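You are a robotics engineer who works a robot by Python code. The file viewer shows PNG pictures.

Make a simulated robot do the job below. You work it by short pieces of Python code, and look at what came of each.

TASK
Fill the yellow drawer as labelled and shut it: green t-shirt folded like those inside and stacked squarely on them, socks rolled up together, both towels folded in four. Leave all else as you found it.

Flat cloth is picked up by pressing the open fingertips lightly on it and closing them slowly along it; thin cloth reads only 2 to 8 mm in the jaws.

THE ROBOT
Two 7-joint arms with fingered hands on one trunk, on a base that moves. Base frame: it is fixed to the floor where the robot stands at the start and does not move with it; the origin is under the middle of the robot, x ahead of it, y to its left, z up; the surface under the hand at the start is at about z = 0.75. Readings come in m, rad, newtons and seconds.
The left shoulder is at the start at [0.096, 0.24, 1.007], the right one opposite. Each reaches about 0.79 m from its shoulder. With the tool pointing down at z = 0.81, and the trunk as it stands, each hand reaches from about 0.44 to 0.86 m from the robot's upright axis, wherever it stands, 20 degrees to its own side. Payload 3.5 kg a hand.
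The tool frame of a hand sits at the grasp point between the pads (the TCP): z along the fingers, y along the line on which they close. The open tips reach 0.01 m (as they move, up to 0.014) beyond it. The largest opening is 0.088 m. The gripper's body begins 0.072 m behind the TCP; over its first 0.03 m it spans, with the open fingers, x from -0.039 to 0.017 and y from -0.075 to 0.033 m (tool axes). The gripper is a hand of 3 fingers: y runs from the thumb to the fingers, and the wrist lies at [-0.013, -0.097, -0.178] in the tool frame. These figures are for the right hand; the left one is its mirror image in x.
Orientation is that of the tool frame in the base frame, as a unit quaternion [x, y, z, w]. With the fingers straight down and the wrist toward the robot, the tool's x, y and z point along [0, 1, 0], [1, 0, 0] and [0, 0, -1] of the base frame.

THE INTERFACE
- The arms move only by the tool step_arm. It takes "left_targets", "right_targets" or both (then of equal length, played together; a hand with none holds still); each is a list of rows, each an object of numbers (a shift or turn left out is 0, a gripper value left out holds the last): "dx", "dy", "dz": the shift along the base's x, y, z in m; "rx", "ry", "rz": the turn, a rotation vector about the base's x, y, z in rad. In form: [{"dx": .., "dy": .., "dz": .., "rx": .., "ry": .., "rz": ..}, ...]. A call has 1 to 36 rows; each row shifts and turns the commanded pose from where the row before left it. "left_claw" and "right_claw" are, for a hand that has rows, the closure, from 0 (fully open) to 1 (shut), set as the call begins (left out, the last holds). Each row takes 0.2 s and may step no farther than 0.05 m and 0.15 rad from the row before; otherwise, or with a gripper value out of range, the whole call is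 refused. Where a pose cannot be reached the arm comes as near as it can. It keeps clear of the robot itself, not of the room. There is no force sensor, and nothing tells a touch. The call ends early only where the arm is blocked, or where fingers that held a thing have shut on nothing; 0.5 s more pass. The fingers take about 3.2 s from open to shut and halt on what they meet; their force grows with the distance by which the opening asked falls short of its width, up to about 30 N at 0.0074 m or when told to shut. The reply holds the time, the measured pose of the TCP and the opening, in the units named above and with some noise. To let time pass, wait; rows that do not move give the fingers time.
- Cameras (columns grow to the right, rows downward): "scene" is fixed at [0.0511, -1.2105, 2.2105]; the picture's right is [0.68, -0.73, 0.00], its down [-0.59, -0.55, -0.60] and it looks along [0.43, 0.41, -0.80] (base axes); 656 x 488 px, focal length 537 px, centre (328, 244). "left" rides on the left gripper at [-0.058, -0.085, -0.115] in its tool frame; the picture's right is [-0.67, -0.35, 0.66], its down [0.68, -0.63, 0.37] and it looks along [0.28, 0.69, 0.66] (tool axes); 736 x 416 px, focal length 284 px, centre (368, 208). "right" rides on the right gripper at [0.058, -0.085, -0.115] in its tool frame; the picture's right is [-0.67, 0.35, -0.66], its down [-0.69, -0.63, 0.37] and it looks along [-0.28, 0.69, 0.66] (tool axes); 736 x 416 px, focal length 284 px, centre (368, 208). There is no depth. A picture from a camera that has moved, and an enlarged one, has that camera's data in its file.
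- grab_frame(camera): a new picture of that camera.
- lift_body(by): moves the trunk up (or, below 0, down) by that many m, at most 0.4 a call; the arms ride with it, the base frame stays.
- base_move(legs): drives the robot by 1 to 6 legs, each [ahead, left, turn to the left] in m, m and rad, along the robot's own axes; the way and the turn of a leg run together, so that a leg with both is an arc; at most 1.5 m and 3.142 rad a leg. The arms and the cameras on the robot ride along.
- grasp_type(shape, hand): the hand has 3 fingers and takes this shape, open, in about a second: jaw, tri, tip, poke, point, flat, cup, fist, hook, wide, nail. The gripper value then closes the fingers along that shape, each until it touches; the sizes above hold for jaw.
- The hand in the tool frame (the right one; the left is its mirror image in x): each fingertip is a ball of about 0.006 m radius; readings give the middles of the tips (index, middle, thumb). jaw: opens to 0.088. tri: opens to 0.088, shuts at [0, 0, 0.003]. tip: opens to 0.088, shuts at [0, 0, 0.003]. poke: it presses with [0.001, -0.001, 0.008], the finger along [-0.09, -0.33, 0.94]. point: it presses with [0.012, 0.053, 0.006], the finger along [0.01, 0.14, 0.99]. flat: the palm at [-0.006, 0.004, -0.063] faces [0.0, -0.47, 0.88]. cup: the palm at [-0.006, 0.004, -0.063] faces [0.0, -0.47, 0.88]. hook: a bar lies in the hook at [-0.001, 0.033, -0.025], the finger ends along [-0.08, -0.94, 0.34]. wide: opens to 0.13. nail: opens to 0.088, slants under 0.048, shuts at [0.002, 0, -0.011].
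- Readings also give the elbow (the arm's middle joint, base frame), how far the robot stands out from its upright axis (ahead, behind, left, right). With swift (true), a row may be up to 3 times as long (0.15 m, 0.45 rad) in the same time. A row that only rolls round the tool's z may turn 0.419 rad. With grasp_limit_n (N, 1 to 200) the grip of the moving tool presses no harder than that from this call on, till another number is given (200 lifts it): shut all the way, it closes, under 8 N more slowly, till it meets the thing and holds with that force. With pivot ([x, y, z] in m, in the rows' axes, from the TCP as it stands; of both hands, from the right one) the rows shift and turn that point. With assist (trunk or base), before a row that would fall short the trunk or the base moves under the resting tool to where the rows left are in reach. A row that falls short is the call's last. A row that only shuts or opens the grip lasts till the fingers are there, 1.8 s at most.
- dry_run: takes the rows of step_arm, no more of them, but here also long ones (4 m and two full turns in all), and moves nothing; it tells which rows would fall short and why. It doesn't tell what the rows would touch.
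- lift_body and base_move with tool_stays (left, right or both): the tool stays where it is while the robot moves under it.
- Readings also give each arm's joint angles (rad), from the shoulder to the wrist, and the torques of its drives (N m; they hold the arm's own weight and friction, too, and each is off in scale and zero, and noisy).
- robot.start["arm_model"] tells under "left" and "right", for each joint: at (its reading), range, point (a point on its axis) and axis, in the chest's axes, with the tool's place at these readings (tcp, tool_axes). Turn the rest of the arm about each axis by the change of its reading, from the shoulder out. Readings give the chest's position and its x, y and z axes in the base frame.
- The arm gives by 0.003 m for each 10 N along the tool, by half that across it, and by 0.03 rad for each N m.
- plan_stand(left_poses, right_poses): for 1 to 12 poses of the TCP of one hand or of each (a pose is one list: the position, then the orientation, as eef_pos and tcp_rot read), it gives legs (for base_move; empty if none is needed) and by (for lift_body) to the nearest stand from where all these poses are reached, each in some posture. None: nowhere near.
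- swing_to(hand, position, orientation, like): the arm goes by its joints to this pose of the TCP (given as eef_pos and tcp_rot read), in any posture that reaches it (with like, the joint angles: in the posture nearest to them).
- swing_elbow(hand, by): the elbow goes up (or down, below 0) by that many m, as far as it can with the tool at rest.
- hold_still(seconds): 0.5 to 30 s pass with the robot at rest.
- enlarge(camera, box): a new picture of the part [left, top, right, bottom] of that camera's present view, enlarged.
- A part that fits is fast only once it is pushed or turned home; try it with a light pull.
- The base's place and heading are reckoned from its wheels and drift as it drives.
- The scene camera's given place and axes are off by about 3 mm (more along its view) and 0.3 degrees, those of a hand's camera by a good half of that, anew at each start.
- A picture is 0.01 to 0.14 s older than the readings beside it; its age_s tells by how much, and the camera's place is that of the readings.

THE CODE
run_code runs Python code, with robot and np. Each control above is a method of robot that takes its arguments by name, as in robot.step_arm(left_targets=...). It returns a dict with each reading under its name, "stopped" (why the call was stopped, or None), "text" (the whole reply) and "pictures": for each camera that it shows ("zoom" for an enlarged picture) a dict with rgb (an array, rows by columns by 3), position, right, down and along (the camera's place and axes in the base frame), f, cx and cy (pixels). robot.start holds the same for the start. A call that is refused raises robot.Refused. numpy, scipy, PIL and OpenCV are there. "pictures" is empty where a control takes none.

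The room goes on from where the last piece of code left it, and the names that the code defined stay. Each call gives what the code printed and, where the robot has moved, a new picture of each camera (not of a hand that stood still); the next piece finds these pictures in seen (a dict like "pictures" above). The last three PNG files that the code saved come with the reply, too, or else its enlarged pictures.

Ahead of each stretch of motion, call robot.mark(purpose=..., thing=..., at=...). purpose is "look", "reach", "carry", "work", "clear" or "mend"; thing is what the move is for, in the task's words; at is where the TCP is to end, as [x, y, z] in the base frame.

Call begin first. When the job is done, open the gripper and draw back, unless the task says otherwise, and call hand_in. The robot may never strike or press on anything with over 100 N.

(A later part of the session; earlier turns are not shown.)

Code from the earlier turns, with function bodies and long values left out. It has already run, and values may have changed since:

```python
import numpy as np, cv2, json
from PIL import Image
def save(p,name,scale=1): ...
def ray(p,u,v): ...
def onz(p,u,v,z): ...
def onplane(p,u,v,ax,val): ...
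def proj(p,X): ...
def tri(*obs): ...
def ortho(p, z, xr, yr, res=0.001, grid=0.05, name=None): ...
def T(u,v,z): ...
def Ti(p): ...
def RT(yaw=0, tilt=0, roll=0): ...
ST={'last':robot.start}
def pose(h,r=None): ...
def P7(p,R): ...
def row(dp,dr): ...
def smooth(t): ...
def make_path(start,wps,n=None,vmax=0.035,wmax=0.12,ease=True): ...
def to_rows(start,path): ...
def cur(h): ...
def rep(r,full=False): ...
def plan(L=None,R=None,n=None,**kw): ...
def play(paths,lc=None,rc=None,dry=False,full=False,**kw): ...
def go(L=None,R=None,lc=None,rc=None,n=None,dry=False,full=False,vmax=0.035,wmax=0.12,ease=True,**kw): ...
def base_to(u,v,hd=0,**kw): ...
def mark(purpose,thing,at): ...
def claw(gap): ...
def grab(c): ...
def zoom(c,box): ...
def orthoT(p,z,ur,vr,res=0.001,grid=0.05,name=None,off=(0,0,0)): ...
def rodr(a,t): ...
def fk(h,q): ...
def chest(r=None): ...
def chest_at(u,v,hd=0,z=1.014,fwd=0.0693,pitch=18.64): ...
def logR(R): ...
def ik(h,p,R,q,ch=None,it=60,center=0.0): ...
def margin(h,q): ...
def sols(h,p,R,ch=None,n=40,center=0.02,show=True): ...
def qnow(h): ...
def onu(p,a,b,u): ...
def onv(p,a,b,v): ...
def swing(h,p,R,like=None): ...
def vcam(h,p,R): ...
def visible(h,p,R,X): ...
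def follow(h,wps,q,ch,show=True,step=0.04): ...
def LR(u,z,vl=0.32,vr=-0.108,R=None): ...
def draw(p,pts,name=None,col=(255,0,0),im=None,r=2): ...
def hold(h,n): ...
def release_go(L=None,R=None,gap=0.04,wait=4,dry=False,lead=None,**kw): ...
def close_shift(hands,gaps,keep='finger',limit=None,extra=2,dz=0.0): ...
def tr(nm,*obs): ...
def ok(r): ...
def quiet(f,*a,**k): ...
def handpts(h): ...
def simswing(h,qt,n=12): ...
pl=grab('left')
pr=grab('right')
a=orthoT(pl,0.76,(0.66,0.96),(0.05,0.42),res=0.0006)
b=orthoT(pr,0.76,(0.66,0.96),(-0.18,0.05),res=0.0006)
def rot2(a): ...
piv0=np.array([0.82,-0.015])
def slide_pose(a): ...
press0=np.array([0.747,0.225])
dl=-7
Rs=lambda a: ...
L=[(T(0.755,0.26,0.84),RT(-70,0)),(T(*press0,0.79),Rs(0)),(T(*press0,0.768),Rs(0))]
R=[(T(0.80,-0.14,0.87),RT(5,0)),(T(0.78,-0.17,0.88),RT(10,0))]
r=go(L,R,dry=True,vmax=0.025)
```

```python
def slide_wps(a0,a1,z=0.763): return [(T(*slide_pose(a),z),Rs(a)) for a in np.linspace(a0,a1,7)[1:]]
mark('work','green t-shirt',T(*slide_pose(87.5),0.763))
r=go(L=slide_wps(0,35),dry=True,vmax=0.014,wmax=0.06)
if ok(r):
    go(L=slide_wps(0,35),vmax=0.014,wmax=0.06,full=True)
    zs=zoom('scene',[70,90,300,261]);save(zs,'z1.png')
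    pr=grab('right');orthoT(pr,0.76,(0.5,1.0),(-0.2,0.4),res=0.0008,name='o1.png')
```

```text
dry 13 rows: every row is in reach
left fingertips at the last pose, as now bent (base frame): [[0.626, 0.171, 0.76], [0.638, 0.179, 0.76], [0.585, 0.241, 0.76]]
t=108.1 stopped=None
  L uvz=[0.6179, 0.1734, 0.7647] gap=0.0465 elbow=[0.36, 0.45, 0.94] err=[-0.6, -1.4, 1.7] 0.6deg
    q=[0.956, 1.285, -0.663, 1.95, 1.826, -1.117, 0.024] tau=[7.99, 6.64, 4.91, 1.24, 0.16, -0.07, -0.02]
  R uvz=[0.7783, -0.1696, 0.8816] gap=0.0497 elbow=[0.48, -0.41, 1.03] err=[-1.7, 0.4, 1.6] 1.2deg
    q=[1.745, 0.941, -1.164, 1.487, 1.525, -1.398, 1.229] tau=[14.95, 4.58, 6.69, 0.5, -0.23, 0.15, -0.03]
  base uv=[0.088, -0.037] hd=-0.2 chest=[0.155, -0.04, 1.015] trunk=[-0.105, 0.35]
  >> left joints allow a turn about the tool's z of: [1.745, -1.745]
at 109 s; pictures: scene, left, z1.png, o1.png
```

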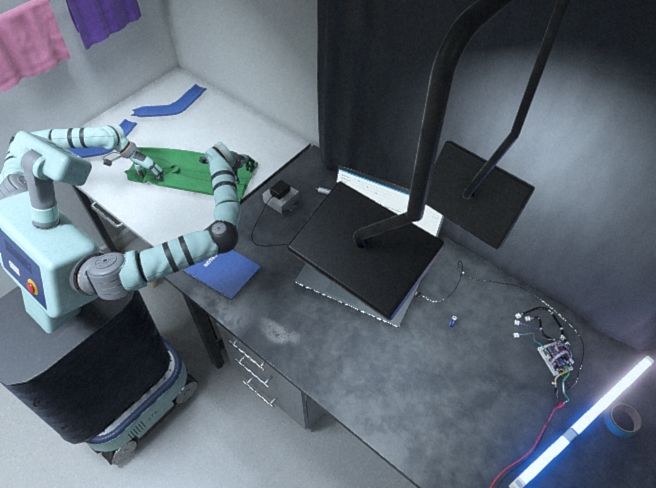

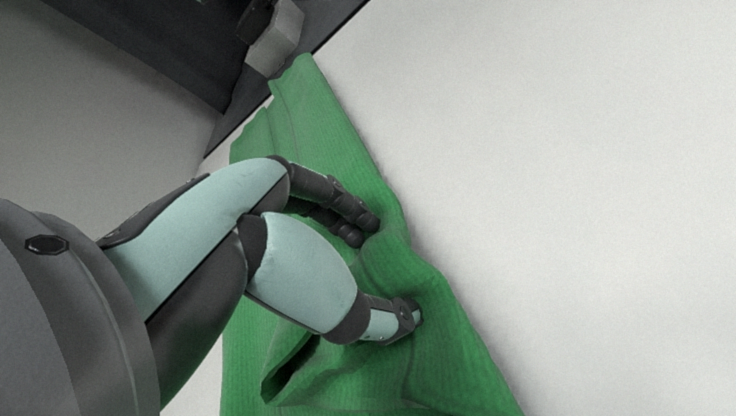

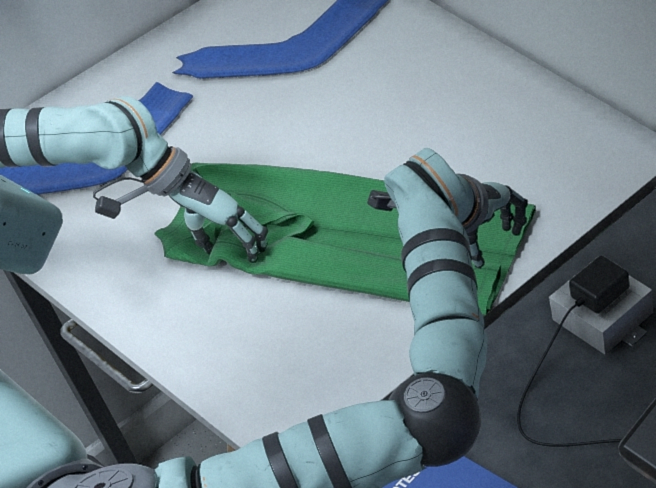

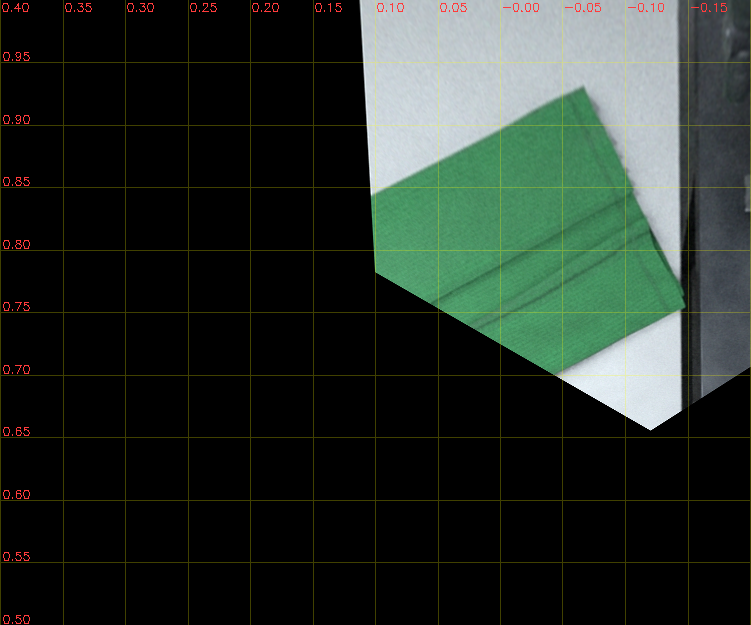

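```python
print(ST['last']['left_fingertips'])
H0=np.array([0.843,-0.107]);th0=-62.0
def sf(H,th,s,n_): 
    a=rot2(th)@np.array([1,0]);n=rot2(th-90)@np.array([1,0]);return H-s*a+n_*n
pL0=slide_pose(35);a_=rot2(th0)@np.array([1,0]);n_=rot2(th0-90)@np.array([1,0])
sL,nL=-(pL0-H0)@a_,(pL0-H0)@n_;print(sL,nL)
pR0=sf(H0,th0,0.085,0.06);print(pR0)
H1=np.array([0.925,0.005])
def swv(t):
    th=th0*(1-t);H=H0+(H1-H0)*t
    return (sf(H,th,sL,nL),th-7),(sf(H,th,0.085,0.06),th+35)
follow('left',[((*swv(t)[0][0],0.764),RT(swv(t)[0][1])) for t in (0,0.5,1)],qnow('left'),chest())
follow('right',[((*swv(t)[1][0],0.764),RT(swv(t)[1][1])) for t in (0,0.5,1)],qnow('right'),chest());
```

```text
[[-0.0045, 0.0299, 0.0032], [0.0096, 0.0301, 0.0037], [-0.0001, -0.0281, 0.0032]]
0.3541246908136443 0.06592120802043482
[ 0.75011806 -0.06011775]
l [0.62 0.17 0.76] e=0.000 m=0.66 [ 0.97  1.23 -0.65  1.85  1.99 -1.23 -0.19] elb [0.37 0.44 0.93] wr [0.6  0.27 0.94]
l [0.55 0.07 0.76] e=0.000 m=0.17 [ 1.05  1.11 -0.83  2.34  1.25 -1.44  1.17] elb [0.39 0.42 0.91] wr [0.48 0.14 0.94]
l [ 0.57 -0.06  0.76] e=0.000 m=0.20 [ 1.37  0.52 -1.09  2.04  1.31 -2.18  2.2 ] elb [0.48 0.25 0.89] wr [ 0.48 -0.04  0.94]
r [ 0.75 -0.06  0.76] e=0.000 m=0.76 [ 1.73  0.44 -1.34  1.22  1.4  -1.82  2.24] elb [ 0.51 -0.27  0.98] wr [ 0.66 -0.03  0.94]
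r [ 0.78 -0.06  0.76] e=0.000 m=0.87 [ 1.66  0.53 -1.25  1.21  1.24 -1.36  1.47] elb [ 0.51 -0.31  0.97] wr [ 0.68 -0.08  0.94]
r [ 0.84 -0.05  0.76] e=0.000 m=0.53 [ 1.69  0.33 -1.04  0.56  1.59 -1.03  0.19] elb [ 0.51 -0.25  0.96] wr [ 0.77 -0.12  0.94]
at 109 s; pictures: none, as the robot has not moved
```

```python
(pl0,yl0),(pr0,yr0)=swv(0)
mark('reach','green t-shirt',T(*pr0,0.764))
L=[(T(*pl0,0.7645),RT(yl0))]
R=[(T(pr0[0]+0.005,pr0[1]-0.02,0.82),RT(yr0+5)),(T(*pr0,0.78),RT(yr0)),(T(*pr0,0.7635),RT(yr0))]
go(L,R,vmax=0.02,rc=claw(0.04),full=True)
save(zoom('left',[250,130,560,400]),'z1.png')
```

```text
t=111.0 stopped=None
  L uvz=[0.617, 0.1739, 0.765] gap=0.0447 elbow=[0.36, 0.45, 0.94] err=[-1.5, -0.8, 0.5] 0.5deg
    q=[0.976, 1.255, -0.656, 1.878, 1.988, -1.203, -0.185] tau=[8.31, 6.63, 5.11, 1.39, 0.14, 0.06, 0.02]
  R uvz=[0.7478, -0.0593, 0.7652] gap=0.0406 elbow=[0.51, -0.28, 0.99] err=[-2.3, 0.8, 1.7] 1.1deg
    q=[1.78, 0.468, -1.422, 1.278, 1.436, -1.796, 2.302] tau=[14.91, 3.31, 5.46, 0.43, -0.36, -0.13, -0.01]
  base uv=[0.088, -0.037] hd=-0.2 chest=[0.155, -0.039, 1.015] trunk=[-0.105, 0.35]
  >> left joints allow a turn about the tool's z of: [1.571, -1.92]
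  >> right joints allow a turn about the tool's z of: [0.873, -2.269]
at 111 s; pictures: scene, right, left, z1.png
```

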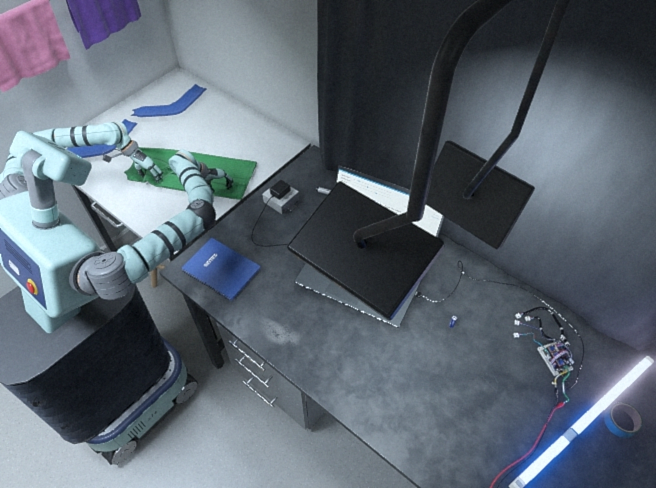

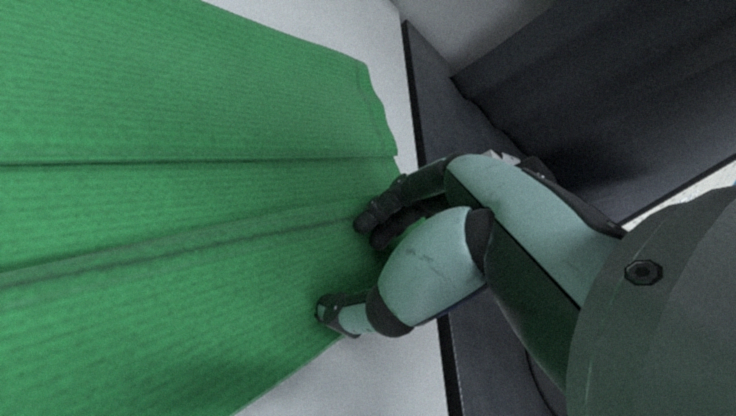

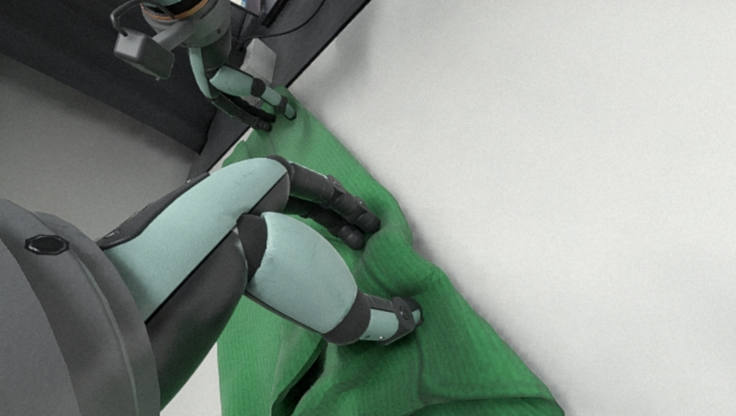

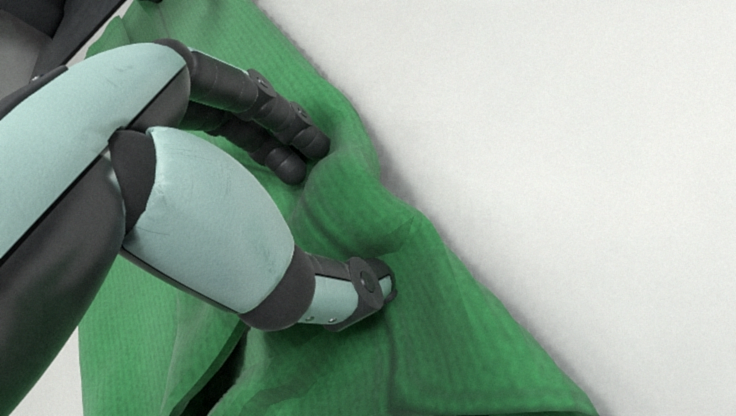

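```python
def swv(t):
    th=th0*(1-t);H=H0+(H1-H0)*t
    return (sf(H,th,sL+0.011*min(1,t/0.3),nL),th-7),(sf(H,th,0.085,0.06),th+35)
def swv_wps(t0,t1):
    ts=np.linspace(t0,t1,7)[1:]
    return [(T(*swv(t)[0][0],0.7643),RT(swv(t)[0][1])) for t in ts],[(T(*swv(t)[1][0],0.7635),RT(swv(t)[1][1])) for t in ts]
mark('work','green t-shirt',T(*swv(1)[0][0],0.764))
L,R=swv_wps(0,0.5)
r=go(L,R,dry=True,vmax=0.014,wmax=0.06)
if ok(r):
    go(L,R,vmax=0.014,wmax=0.06,lc=claw(0.072),full=True)
    zs=zoom('scene',[70,90,300,261]);save(zs,'z1.png')
```

```text
dry 11 rows: every row is in reach
left fingertips at the last pose, as now bent (base frame): [[0.552, 0.088, 0.76], [0.56, 0.1, 0.761], [0.509, 0.124, 0.762]]
right fingertips at the last pose, as now bent (base frame): [[0.806, -0.009, 0.762], [0.807, -0.023, 0.762], [0.754, -0.02, 0.762]]
t=113.8 stopped=None
  L uvz=[0.5355, 0.0798, 0.765] gap=0.0614 elbow=[0.39, 0.42, 0.92] err=[-1.6, -0.7, 0.7] 0.1deg
    q=[1.018, 1.127, -0.817, 2.402, 1.248, -1.457, 1.196] tau=[7.53, 5.49, 4.58, 2.03, 0.07, 0.24, -0.02]
  R uvz=[0.7783, -0.0582, 0.765] gap=0.0403 elbow=[0.51, -0.31, 0.99] err=[-1.9, 0.5, 1.5] 1.1deg
    q=[1.717, 0.569, -1.363, 1.267, 1.258, -1.306, 1.548] tau=[15.79, 4.29, 5.9, 1.04, -0.38, -0.02, 0.05]
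  base uv=[0.088, -0.037] hd=-0.2 chest=[0.155, -0.039, 1.016] trunk=[-0.105, 0.35]
  >> left joints allow a turn about the tool's z of: [5.061, -1.047]
  >> right joints allow a turn about the tool's z of: [1.047, -1.396]
at 114 s; pictures: scene, right, left, z1.png
```

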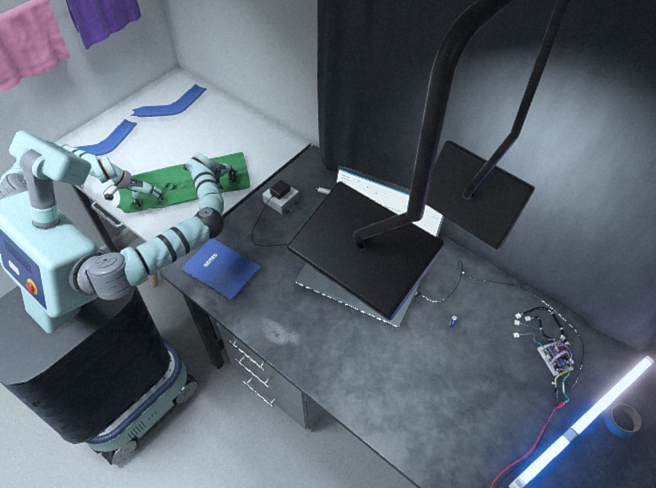

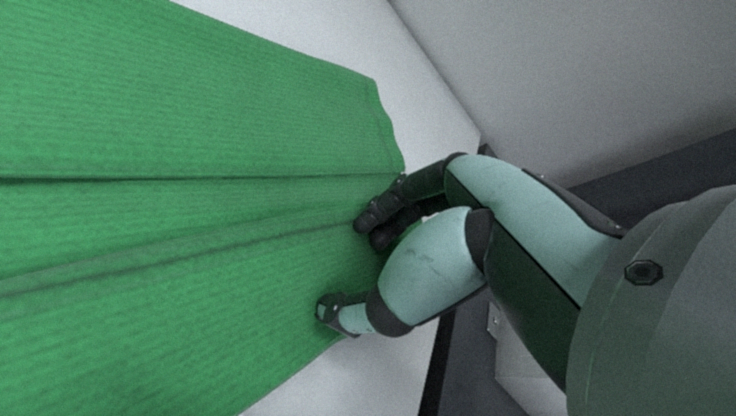

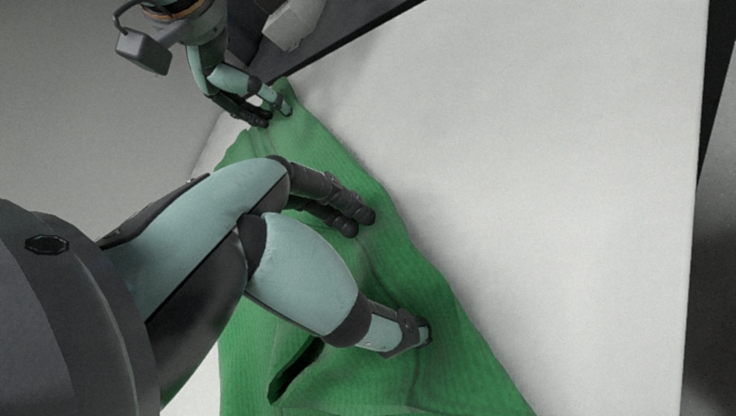

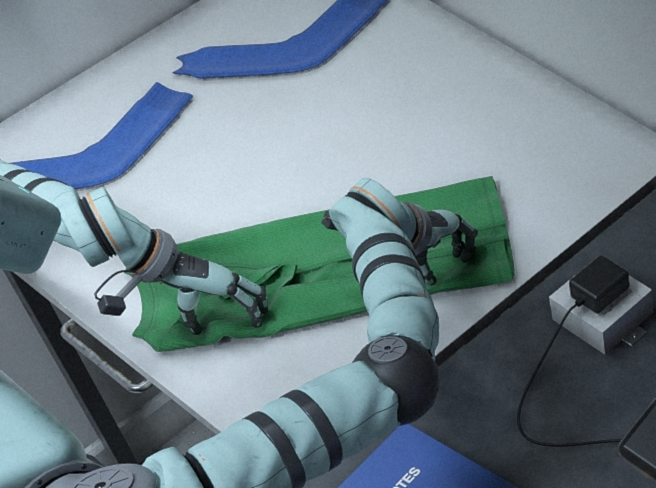

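```python
L,R=swv_wps(0.5,1.0)
r=go(L,R,dry=True,vmax=0.014,wmax=0.06)
if ok(r):
    go(L,R,vmax=0.014,wmax=0.06,lc=claw(0.076),full=True)
    zs=zoom('scene',[70,90,300,261]);save(zs,'z1.png')
    orthoT(zs,0.76,(0.4,1.0),(-0.2,0.3),res=0.0008,name='o1.png')
```

```text
dry 13 rows: every row is in reach
left fingertips at the last pose, as now bent (base frame): [[0.597, -0.039, 0.761], [0.602, -0.024, 0.761], [0.526, -0.029, 0.761]]
right fingertips at the last pose, as now bent (base frame): [[0.857, 0.01, 0.762], [0.866, -0.001, 0.762], [0.819, -0.027, 0.762]]
t=116.8 stopped=None
  L uvz=[0.5585, -0.0614, 0.7647] gap=0.0616 elbow=[0.48, 0.24, 0.89] err=[-1.4, -0.5, 0.4] 0.2deg
    q=[1.365, 0.503, -1.101, 2.084, 1.346, -2.267, 2.281] tau=[10.41, 1.74, 4.55, 2.64, -0.15, 0.15, -0.02]
  R uvz=[0.8391, -0.0541, 0.7646] gap=0.0403 elbow=[0.51, -0.26, 0.97] err=[-0.9, 0.9, 1.1] 1.1deg
    q=[1.691, 0.393, -1.141, 0.67, 1.632, -0.981, 0.255] tau=[16.55, 3.99, 3.88, 1.65, -0.04, 0.37, -0.05]
  base uv=[0.088, -0.037] hd=-0.2 chest=[0.155, -0.04, 1.016] trunk=[-0.105, 0.35]
  >> left joints allow a turn about the tool's z of: [3.142, -0.349]
  >> right joints allow a turn about the tool's z of: [1.047, -0.175]
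at 117 s; pictures: scene, right, left, z1.png, o1.png
```

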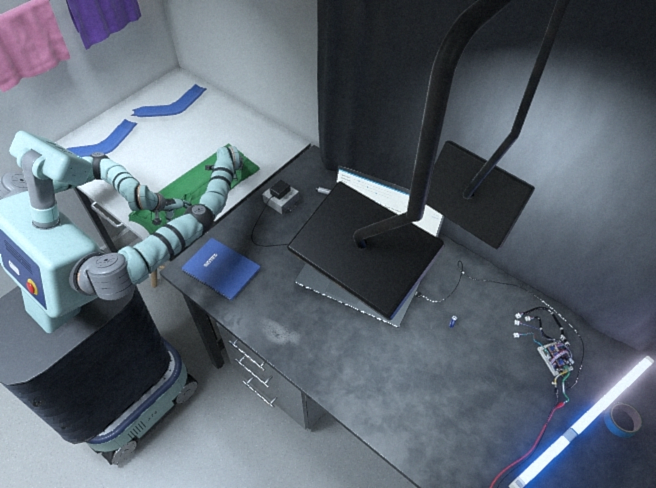

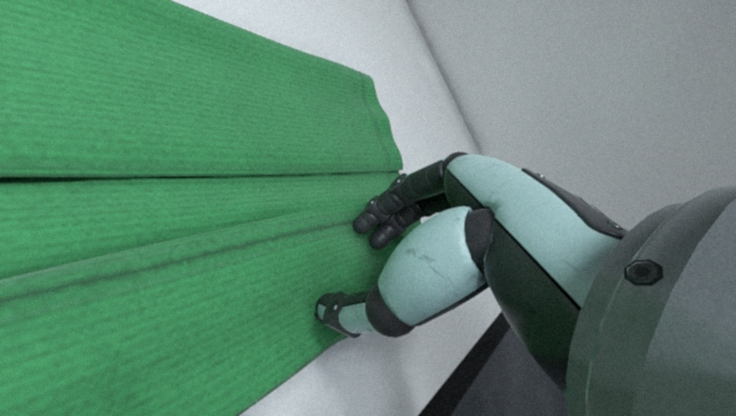

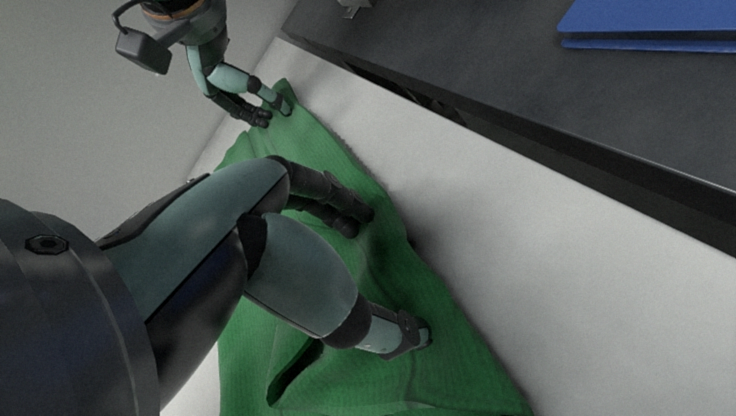

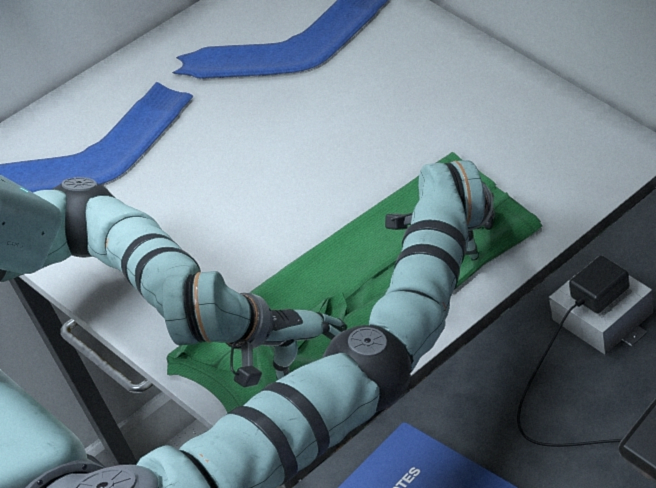

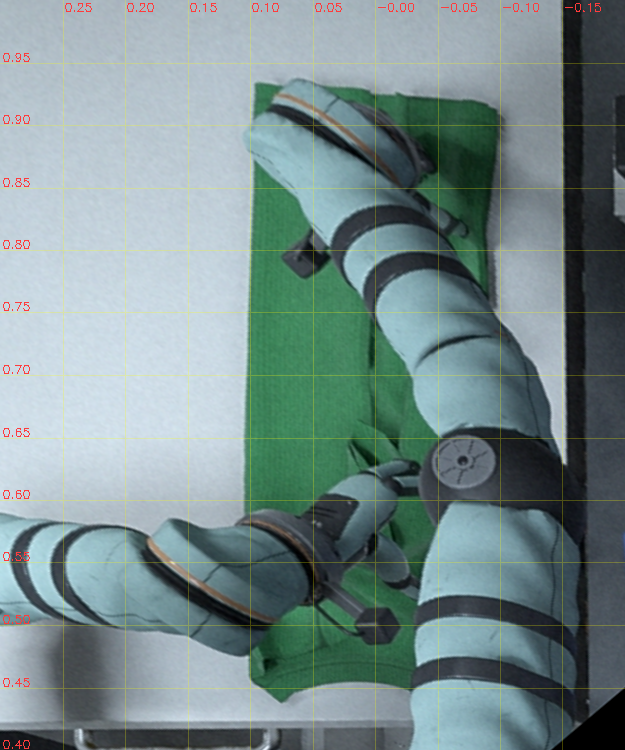

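```python
p,Rr=cur('right');pu=Ti(p)
go(R=[(T(pu[0]+0.013,pu[1]+0.002,pu[2]),Rr)],n=2)
mark('reach','green t-shirt hem',T(0.83,0.07,0.84))
pl_=Ti(cur('left')[0]);pr_=Ti(cur('right')[0])
L=[(T(pl_[0],pl_[1],0.80),RT(-8)),(T(0.66,0.04,0.85),RT(-18)),(T(0.81,0.055,0.84),RT(-24))]
R=[(T(pr_[0],pr_[1],0.79),RT(35)),(T(0.83,-0.08,0.83),RT(28)),(T(0.81,-0.11,0.84),RT(24))]
r=go(L,R,dry=True)
if ok(r):
    go(L,R,lc=claw(0.034),rc=claw(0.034),full=True)
    base_to(0.145,-0.015,0)
    pl,pr=grab('left'),grab('right')
    a=orthoT(pl,0.76,(0.76,1.0),(-0.13,0.14),res=0.0006,grid=0.02)
    b=orthoT(pr,0.76,(0.76,1.0),(-0.13,0.14),res=0.0006,grid=0.02)
    Image.fromarray(np.hstack([a,b])).save('o1.png')
    zs=zoom('scene',[70,90,300,261]);save(zs,'z1.png')
```

```text
t=117.9 stopped=None
  L uvz=[0.5584, -0.0614, 0.7648] gap=0.0601 elbow=[0.48, 0.24, 0.89] err=[-1.5, -0.5, 0.5] 0.2deg
  R uvz=[0.8533, -0.0522, 0.7649] gap=0.0403 elbow=[0.51, -0.22, 0.98] err=[0.3, 0.8, 1.4] 1.1deg
  base uv=[0.088, -0.037] hd=-0.2 chest=[0.155, -0.04, 1.016] trunk=[-0.105, 0.35]
  >> right joints allow a turn about the tool's z of: [0.873, 0.0]
dry 12 rows: every row is in reach
left fingertips at the last pose, as now bent (base frame): [[0.838, 0.079, 0.837], [0.844, 0.092, 0.837], [0.772, 0.11, 0.838]]
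right fingertips at the last pose, as now bent (base frame): [[0.834, -0.05, 0.839], [0.84, -0.063, 0.839], [0.789, -0.079, 0.838]]
t=118.9 stopped=stopped in row 4 (left hand): the held thing left the tool; the commanded pose is now the measured one
  L uvz=[0.5678, -0.0492, 0.8178] gap=0.0260 elbow=[0.49, 0.26, 0.92] err=[-242.2, -104.2, -22.2] 13.6deg
    q=[1.45, 0.576, -1.0, 2.133, 1.511, -2.283, 2.22] tau=[11.73, 2.1, 5.46, 1.56, -0.48, -0.21, 0.0]
  R uvz=[0.853, -0.0524, 0.7887] gap=0.0333 elbow=[0.51, -0.24, 0.98] err=[43.0, 57.6, -51.3] 11.0deg
    q=[1.756, 0.319, -1.08, 0.487, 1.688, -1.028, 0.141] tau=[17.97, 4.47, 3.37, 1.8, 0.08, 0.2, -0.02]
  base uv=[0.088, -0.037] hd=-0.2 chest=[0.155, -0.039, 1.016] trunk=[-0.106, 0.349]
  >> left joints allow a turn about the tool's z of: [2.793, -0.524]
  >> right joints allow a turn about the tool's z of: [0.873, 0.0]
  >> stopped in row 4 (left hand): the held thing left the tool; the commanded pose is now the measured one
Traceback (most recent call last):
  File "code58", line 10, in <module>
    go(L,R,lc=claw(0.034),rc=claw(0.034),full=True)
    ~~^^^^^^^^^^^^^^^^^^^^^^^^^^^^^^^^^^^^^^^^^^^^^
  File "code7", line 77, in go
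    return play(plan(L,R,n,vmax=vmax,wmax=wmax,ease=ease),lc,rc,dry,full,**kw)
  File "code7", line 74, in play
    raise RuntimeError('stopped: '+str(r['stopped']))
RuntimeError: stopped: stopped in row 4 (left hand): the held thing left the tool; the commanded pose is now the measured one
at 119 s; pictures: scene, right, left
```

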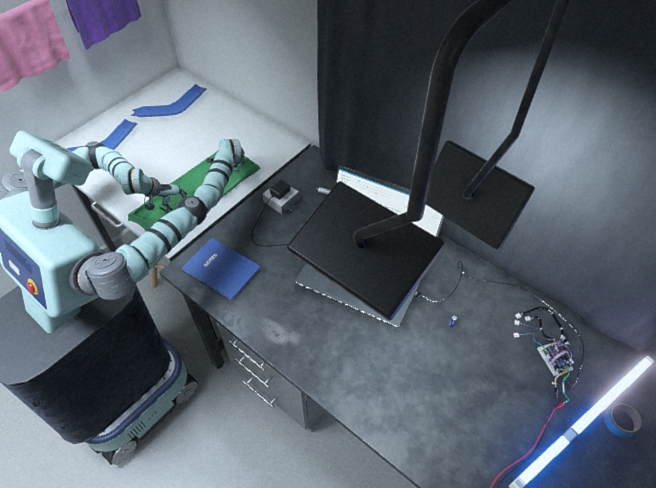

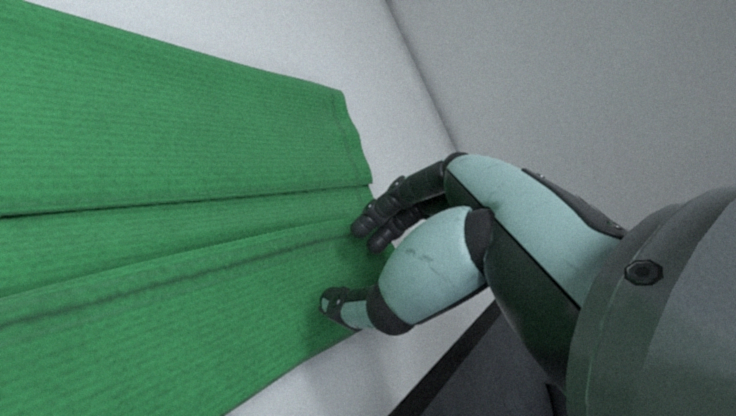

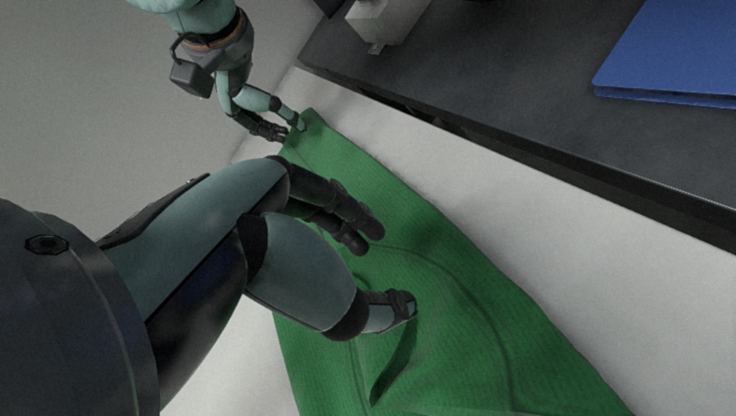

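```python
mark('reach','green t-shirt hem',T(0.865,0.075,0.84))
L=[(T(0.66,0.03,0.85),RT(-18)),(T(0.81,0.055,0.84),RT(-24))]
R=[(T(0.835,-0.08,0.83),RT(28)),(T(0.81,-0.11,0.84),RT(24))]
r=go(L,R,dry=True)
if ok(r):
    go(L,R,lc=claw(0.036),rc=claw(0.036),full=True)
    base_to(0.145,-0.015,0)
    pl,pr=grab('left'),grab('right')
    a=orthoT(pl,0.76,(0.76,1.0),(-0.13,0.14),res=0.0006,grid=0.02)
    b=orthoT(pr,0.76,(0.76,1.0),(-0.13,0.14),res=0.0006,grid=0.02)
    Image.fromarray(np.hstack([a,b])).save('o1.png')
    zs=zoom('scene',[70,90,300,261]);save(zs,'z1.png')
    orthoT(zs,0.76,(0.4,1.0),(-0.2,0.3),res=0.0008,name='o2.png')
```

```text
dry 10 rows: every row is in reach
left fingertips at the last pose, as now bent (base frame): [[0.826, 0.085, 0.837], [0.831, 0.098, 0.836], [0.785, 0.106, 0.838]]
right fingertips at the last pose, as now bent (base frame): [[0.83, -0.053, 0.837], [0.837, -0.065, 0.837], [0.792, -0.078, 0.838]]
t=121.6 stopped=None
  L uvz=[0.8103, 0.0557, 0.8397] gap=0.0351 elbow=[0.5, 0.26, 0.94] err=[0.3, 0.7, -0.3] 0.4deg
    q=[1.466, 0.586, -0.606, 1.203, 1.33, -1.557, 0.723] tau=[15.82, 4.7, 4.49, 3.19, -0.13, 0.3, 0.05]
  R uvz=[0.8072, -0.1111, 0.8401] gap=0.0356 elbow=[0.5, -0.35, 1.01] err=[-2.8, -1.1, 0.1] 0.1deg
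    q=[1.728, 0.724, -1.173, 1.199, 1.552, -1.208, 0.82] tau=[17.24, 3.95, 6.17, 0.72, -0.07, 0.15, -0.03]
  base uv=[0.088, -0.037] hd=-0.2 chest=[0.156, -0.04, 1.016] trunk=[-0.106, 0.349]
  >> left joints allow a turn about the tool's z of: [0.873, -1.571]
  >> right joints allow a turn about the tool's z of: [1.396, -0.873]
t=123.2 stopped=None
  L uvz=[0.8679, 0.0797, 0.8406] gap=0.0351 elbow=[0.55, 0.29, 0.94]
  R uvz=[0.8661, -0.0857, 0.8408] gap=0.0356 elbow=[0.56, -0.33, 1.01]
  base uv=[0.146, -0.014] hd=0.4 chest=[0.214, -0.017, 1.016] trunk=[-0.106, 0.348]
at 123 s; pictures: scene, right, left, o1.png, z1.png, o2.png
```

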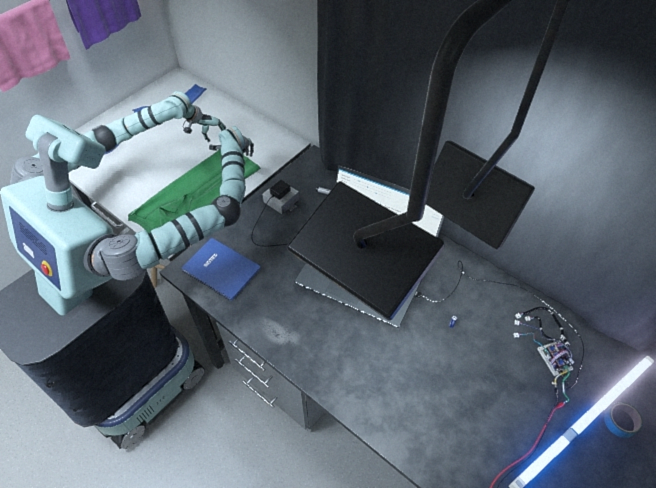

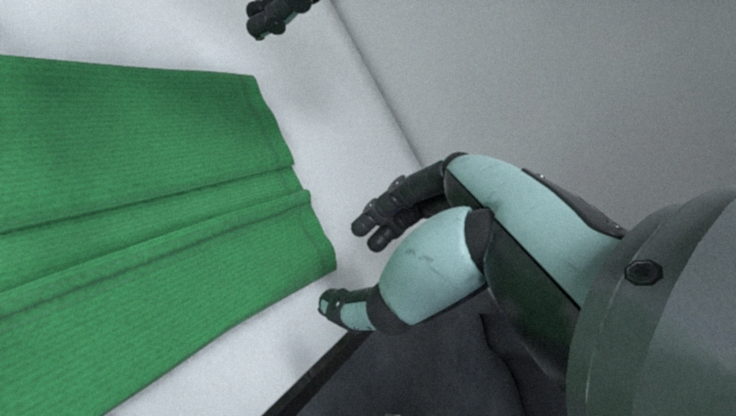

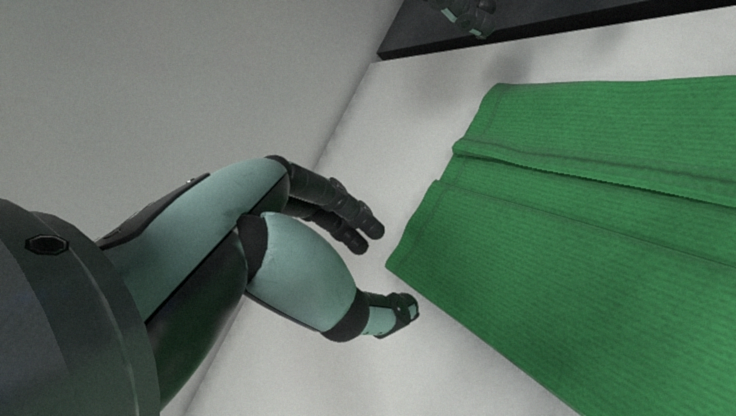

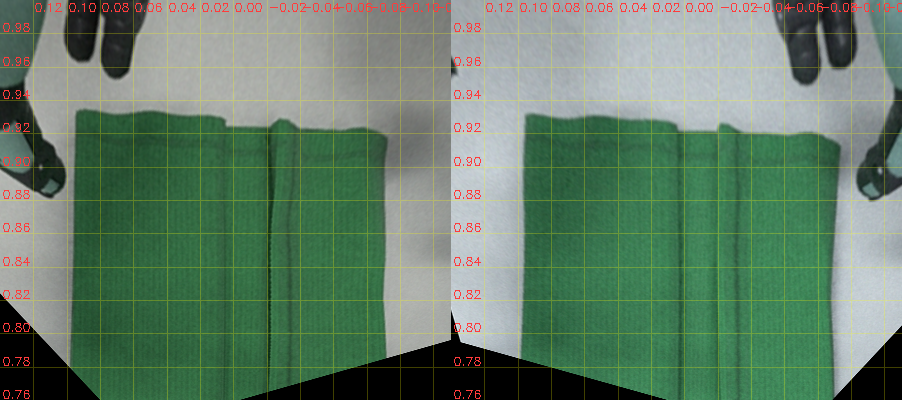

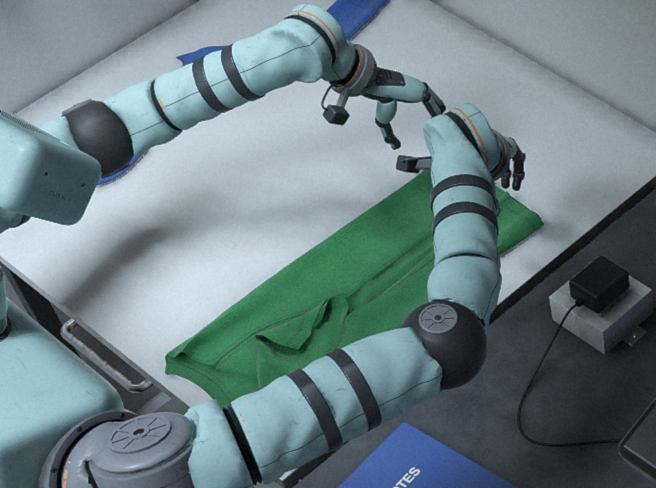

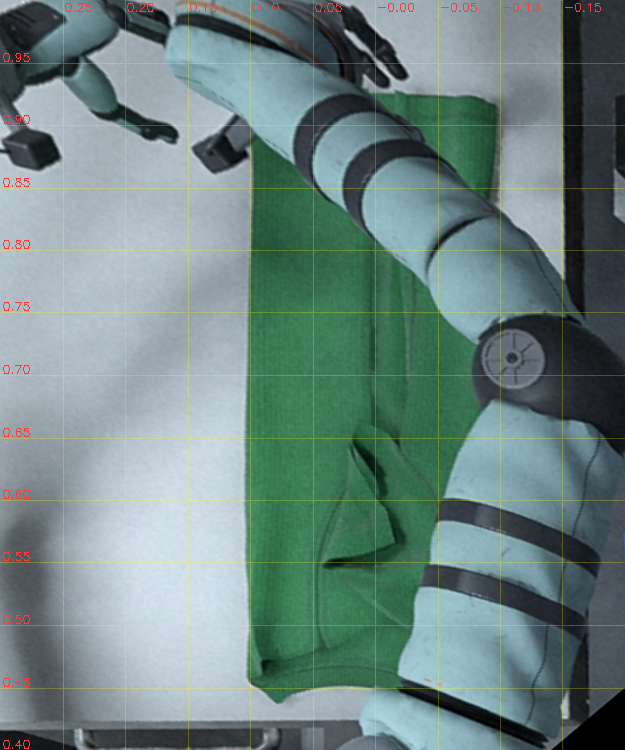

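```python
RL,RR=RT(-24),RT(24)
mark('reach','green t-shirt hem',T(0.897,0.062,0.763))
L=[(T(0.894,0.064,0.795),RL),(T(0.897,0.062,0.773),RL),(T(0.897,0.062,0.7625),RL)]
R=[(T(0.886,-0.06,0.795),RR),(T(0.888,-0.058,0.773),RR),(T(0.888,-0.058,0.7625),RR)]
r=go(L,R,dry=True,vmax=0.018)
if ok(r):
    go(L,R,vmax=0.018,full=True)
    close_shift(['left','right'],[0.036,0.036],keep='thumb',limit=14)
    save(zoom('right',[230,150,490,340]),'z1.png')
    save(zoom('left',[250,150,510,340]),'z2.png')
```

```text
dry 6 rows: every row is in reach
left fingertips at the last pose, as now bent (base frame): [[0.913, 0.097, 0.759], [0.919, 0.11, 0.758], [0.87, 0.119, 0.76]]
right fingertips at the last pose, as now bent (base frame): [[0.909, 0.005, 0.759], [0.916, -0.008, 0.759], [0.869, -0.021, 0.76]]
t=124.8 stopped=None
  L uvz=[0.8971, 0.0619, 0.7638] gap=0.0356 elbow=[0.56, 0.25, 0.92] err=[0.1, -0.1, 1.3] 0.2deg
    q=[1.457, 0.442, -0.648, 0.908, 1.176, -1.274, 0.518] tau=[14.91, 2.86, 3.03, 2.63, 0.05, -0.04, -0.03]
  R uvz=[0.888, -0.0577, 0.7635] gap=0.0359 elbow=[0.57, -0.28, 0.97] err=[-0.0, 0.3, 1.0] 0.3deg
    q=[1.653, 0.518, -1.185, 0.916, 1.443, -1.038, 0.677] tau=[13.87, 3.37, 3.81, 0.93, -0.01, -0.08, -0.09]
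  base uv=[0.146, -0.014] hd=0.4 chest=[0.213, -0.016, 1.016] trunk=[-0.106, 0.348]
  >> left joints allow a turn about the tool's z of: [0.524, -1.047]
  >> right joints allow a turn about the tool's z of: [1.047, -0.524]
t=127.2 stopped=None
  L uvz=[0.881, 0.068, 0.7642] gap=0.0000 elbow=[0.55, 0.27, 0.91] err=[0.4, -1.3, 1.7] 0.1deg
  R uvz=[0.8722, -0.0649, 0.7642] gap=0.0000 elbow=[0.57, -0.3, 0.97] err=[0.6, 0.4, 1.7] 0.5deg
  base uv=[0.146, -0.014] hd=0.4 chest=[0.213, -0.017, 1.016] trunk=[-0.106, 0.348]
  >> left joints allow a turn about the tool's z of: [0.698, -1.396]
  >> right joints allow a turn about the tool's z of: [1.222, -0.698]
  tips left [[-0.0059, 0.003, 0.0046], [0.0087, 0.0028, 0.0039], [0.0, -0.0099, 0.0042]]
  tips right [[0.0041, 0.0042, 0.0032], [-0.0089, 0.0037, 0.0042], [0.0001, -0.0072, 0.004]]
at 127 s; pictures: scene, right, left, z1.png, z2.png
```

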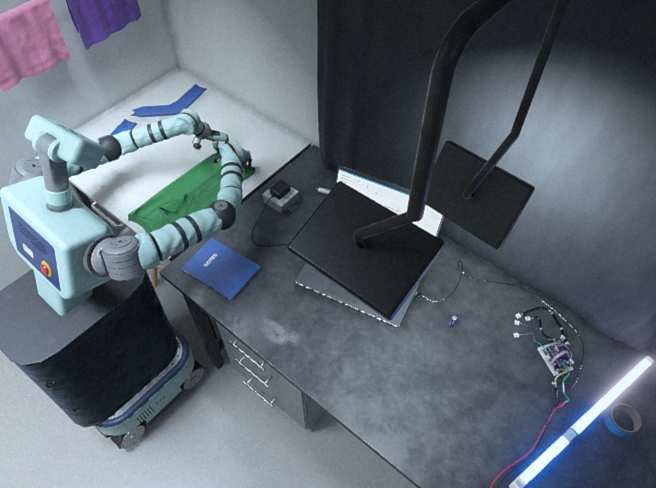

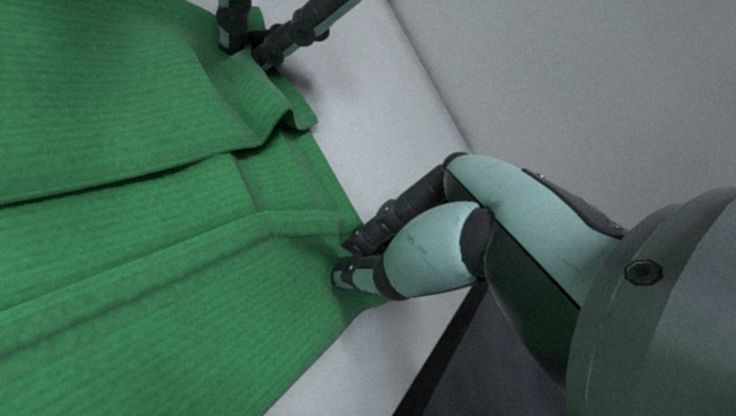

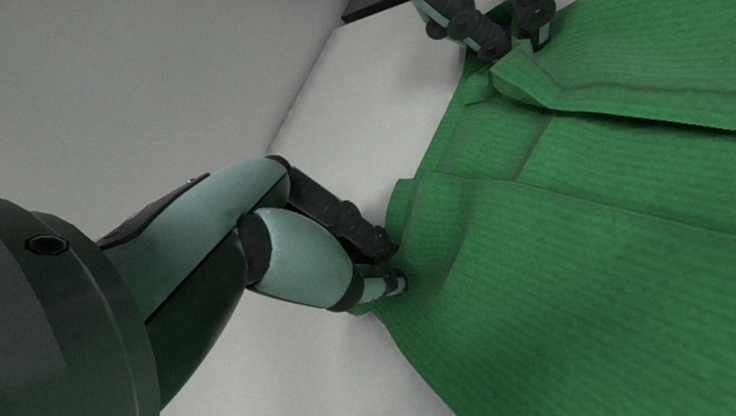

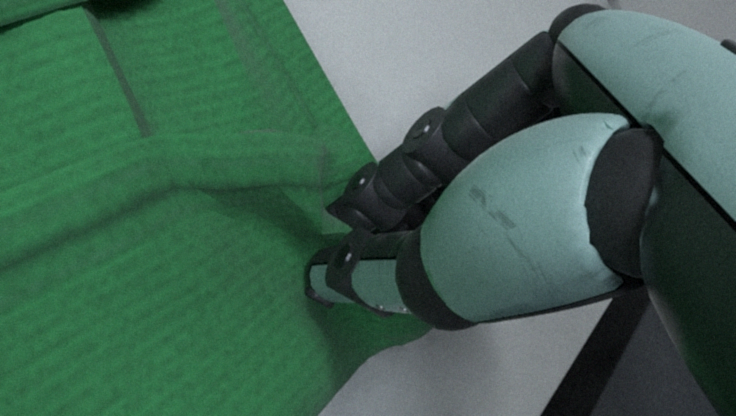

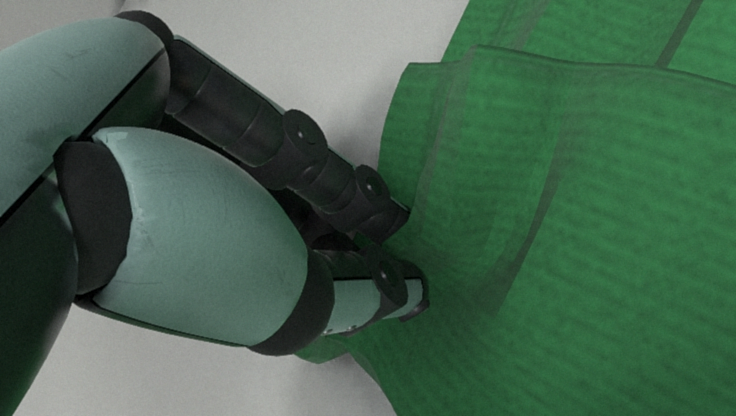

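```python
def pair(u,v,z,tilt,half=0.064,skew=0.004,yaw=24):
    return (T(u+skew,v+half,z),RT(-yaw,tilt)),(T(u-skew,v-half,z),RT(yaw,tilt))
def pw(wps,**k):
    a=[pair(*w,**k) for w in wps];return [x[0] for x in a],[x[1] for x in a]
mark('work','green t-shirt',T(0.50,0.078,0.785))
L,R=pw([(0.86,0.003,0.80,3),(0.82,0.004,0.855,10),(0.77,0.006,0.90,20)])
r=go(L,R,dry=True,vmax=0.02)
if ok(r):
    go(L,R,vmax=0.02,full=True)
    zs=zoom('scene',[70,90,300,261]);save(zs,'z1.png')
```

```text
dry 11 rows: every row is in reach
left fingertips at the last pose, as now bent (base frame): [[0.771, 0.104, 0.897], [0.777, 0.119, 0.897], [0.762, 0.114, 0.892]]
right fingertips at the last pose, as now bent (base frame): [[0.771, -0.011, 0.897], [0.777, -0.023, 0.897], [0.763, -0.02, 0.893]]
t=130.8 stopped=None
  L uvz=[0.7746, 0.0707, 0.8997] gap=0.0000 elbow=[0.51, 0.36, 0.9] err=[0.6, 0.7, -0.3] 0.3deg
    q=[1.21, 0.77, -0.506, 1.953, 1.122, -1.574, 1.101] tau=[12.82, 4.83, 5.43, 1.96, -0.32, 0.26, 0.01]
  R uvz=[0.7667, -0.0589, 0.8995] gap=0.0000 elbow=[0.53, -0.4, 1.01] err=[0.7, -0.9, -0.5] 0.3deg
    q=[1.641, 0.974, -1.115, 1.957, 1.075, -1.281, 1.471] tau=[13.13, 3.23, 6.8, 0.56, -0.41, 0.08, 0.0]
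  base uv=[0.146, -0.014] hd=0.4 chest=[0.213, -0.017, 1.017] trunk=[-0.106, 0.348]
  >> left joints allow a turn about the tool's z of: [4.887, -1.571]
  >> right joints allow a turn about the tool's z of: [1.047, -4.887]
at 131 s; pictures: scene, right, left, z1.png
```

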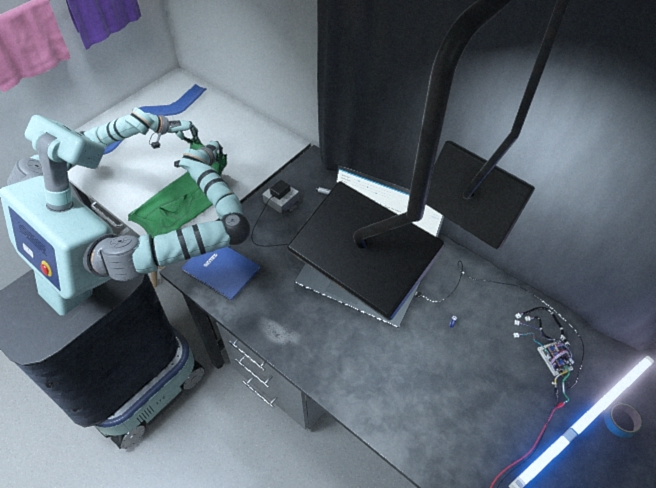

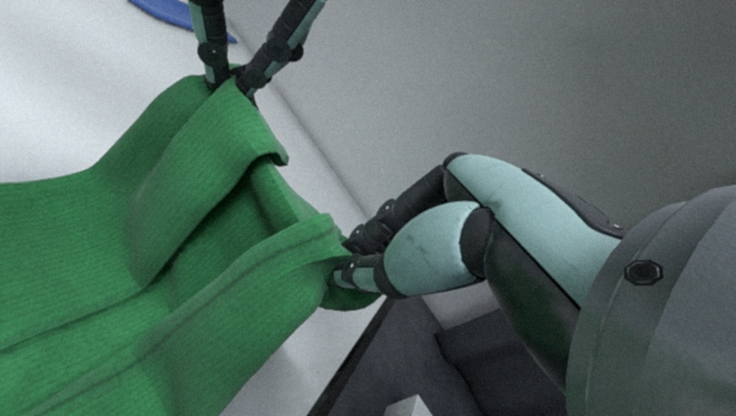

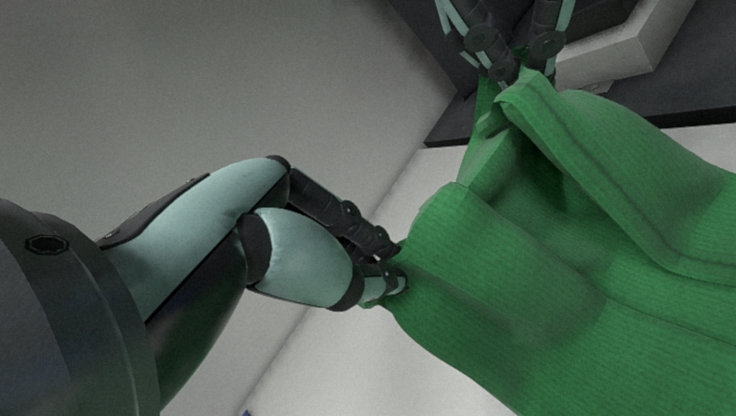

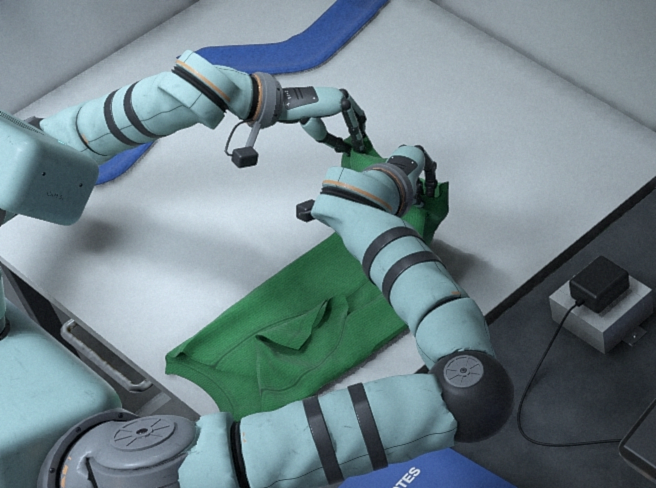

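```python
base_to(-0.035,-0.012,0)
L,R=pw([(0.555,0.012,0.86,32),(0.525,0.014,0.815,42),(0.508,0.015,0.795,48)],skew=0.003)
r=go(L,R,dry=True,vmax=0.02,wmax=0.08)
if ok(r):
    go(L,R,vmax=0.02,wmax=0.08,full=True)
    zs=zoom('scene',[100,140,260,259]);save(zs,'z1.png')
    orthoT(zs,0.77,(0.4,0.8),(-0.2,0.2),res=0.0006,name='o2.png')
```

```text
t=132.9 stopped=None
  L uvz=[0.5835, 0.0698, 0.8991] gap=0.0000 elbow=[0.32, 0.36, 0.9]
  R uvz=[0.5746, -0.0598, 0.8988] gap=0.0000 elbow=[0.34, -0.4, 1.01]
  base uv=[-0.054, -0.015] hd=-0.3 chest=[0.021, -0.013, 1.017] trunk=[-0.107, 0.348]
dry 8 rows: every row is in reach
left fingertips at the last pose, as now bent (base frame): [[0.507, 0.098, 0.795], [0.513, 0.112, 0.795], [0.501, 0.106, 0.785]]
right fingertips at the last pose, as now bent (base frame): [[0.509, -0.015, 0.796], [0.516, -0.027, 0.796], [0.504, -0.023, 0.787]]
t=135.0 stopped=None
  L uvz=[0.5102, 0.0793, 0.7955] gap=0.0000 elbow=[0.16, 0.38, 0.76] err=[-0.8, 0.3, 0.5] 0.2deg
    q=[0.499, 0.646, -0.492, 2.21, 0.0, -0.796, 1.019] tau=[6.77, 3.79, 3.78, 4.48, -0.21, 0.28, 0.07]
  R uvz=[0.5046, -0.0492, 0.7957] gap=0.0000 elbow=[0.27, -0.42, 0.86] err=[-0.4, -0.2, 0.7] 0.2deg
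    q=[1.049, 0.867, -1.161, 2.182, -0.155, -1.232, 1.862] tau=[9.91, 4.08, 5.0, 3.41, -0.38, -0.08, 0.01]
  base uv=[-0.054, -0.015] hd=-0.3 chest=[0.02, -0.013, 1.017] trunk=[-0.107, 0.348]
  >> left joints allow a turn about the tool's z of: [4.887, -0.873]
  >> right joints allow a turn about the tool's z of: [1.571, -3.665]
at 135 s; pictures: scene, right, left, z1.png, o2.png
```

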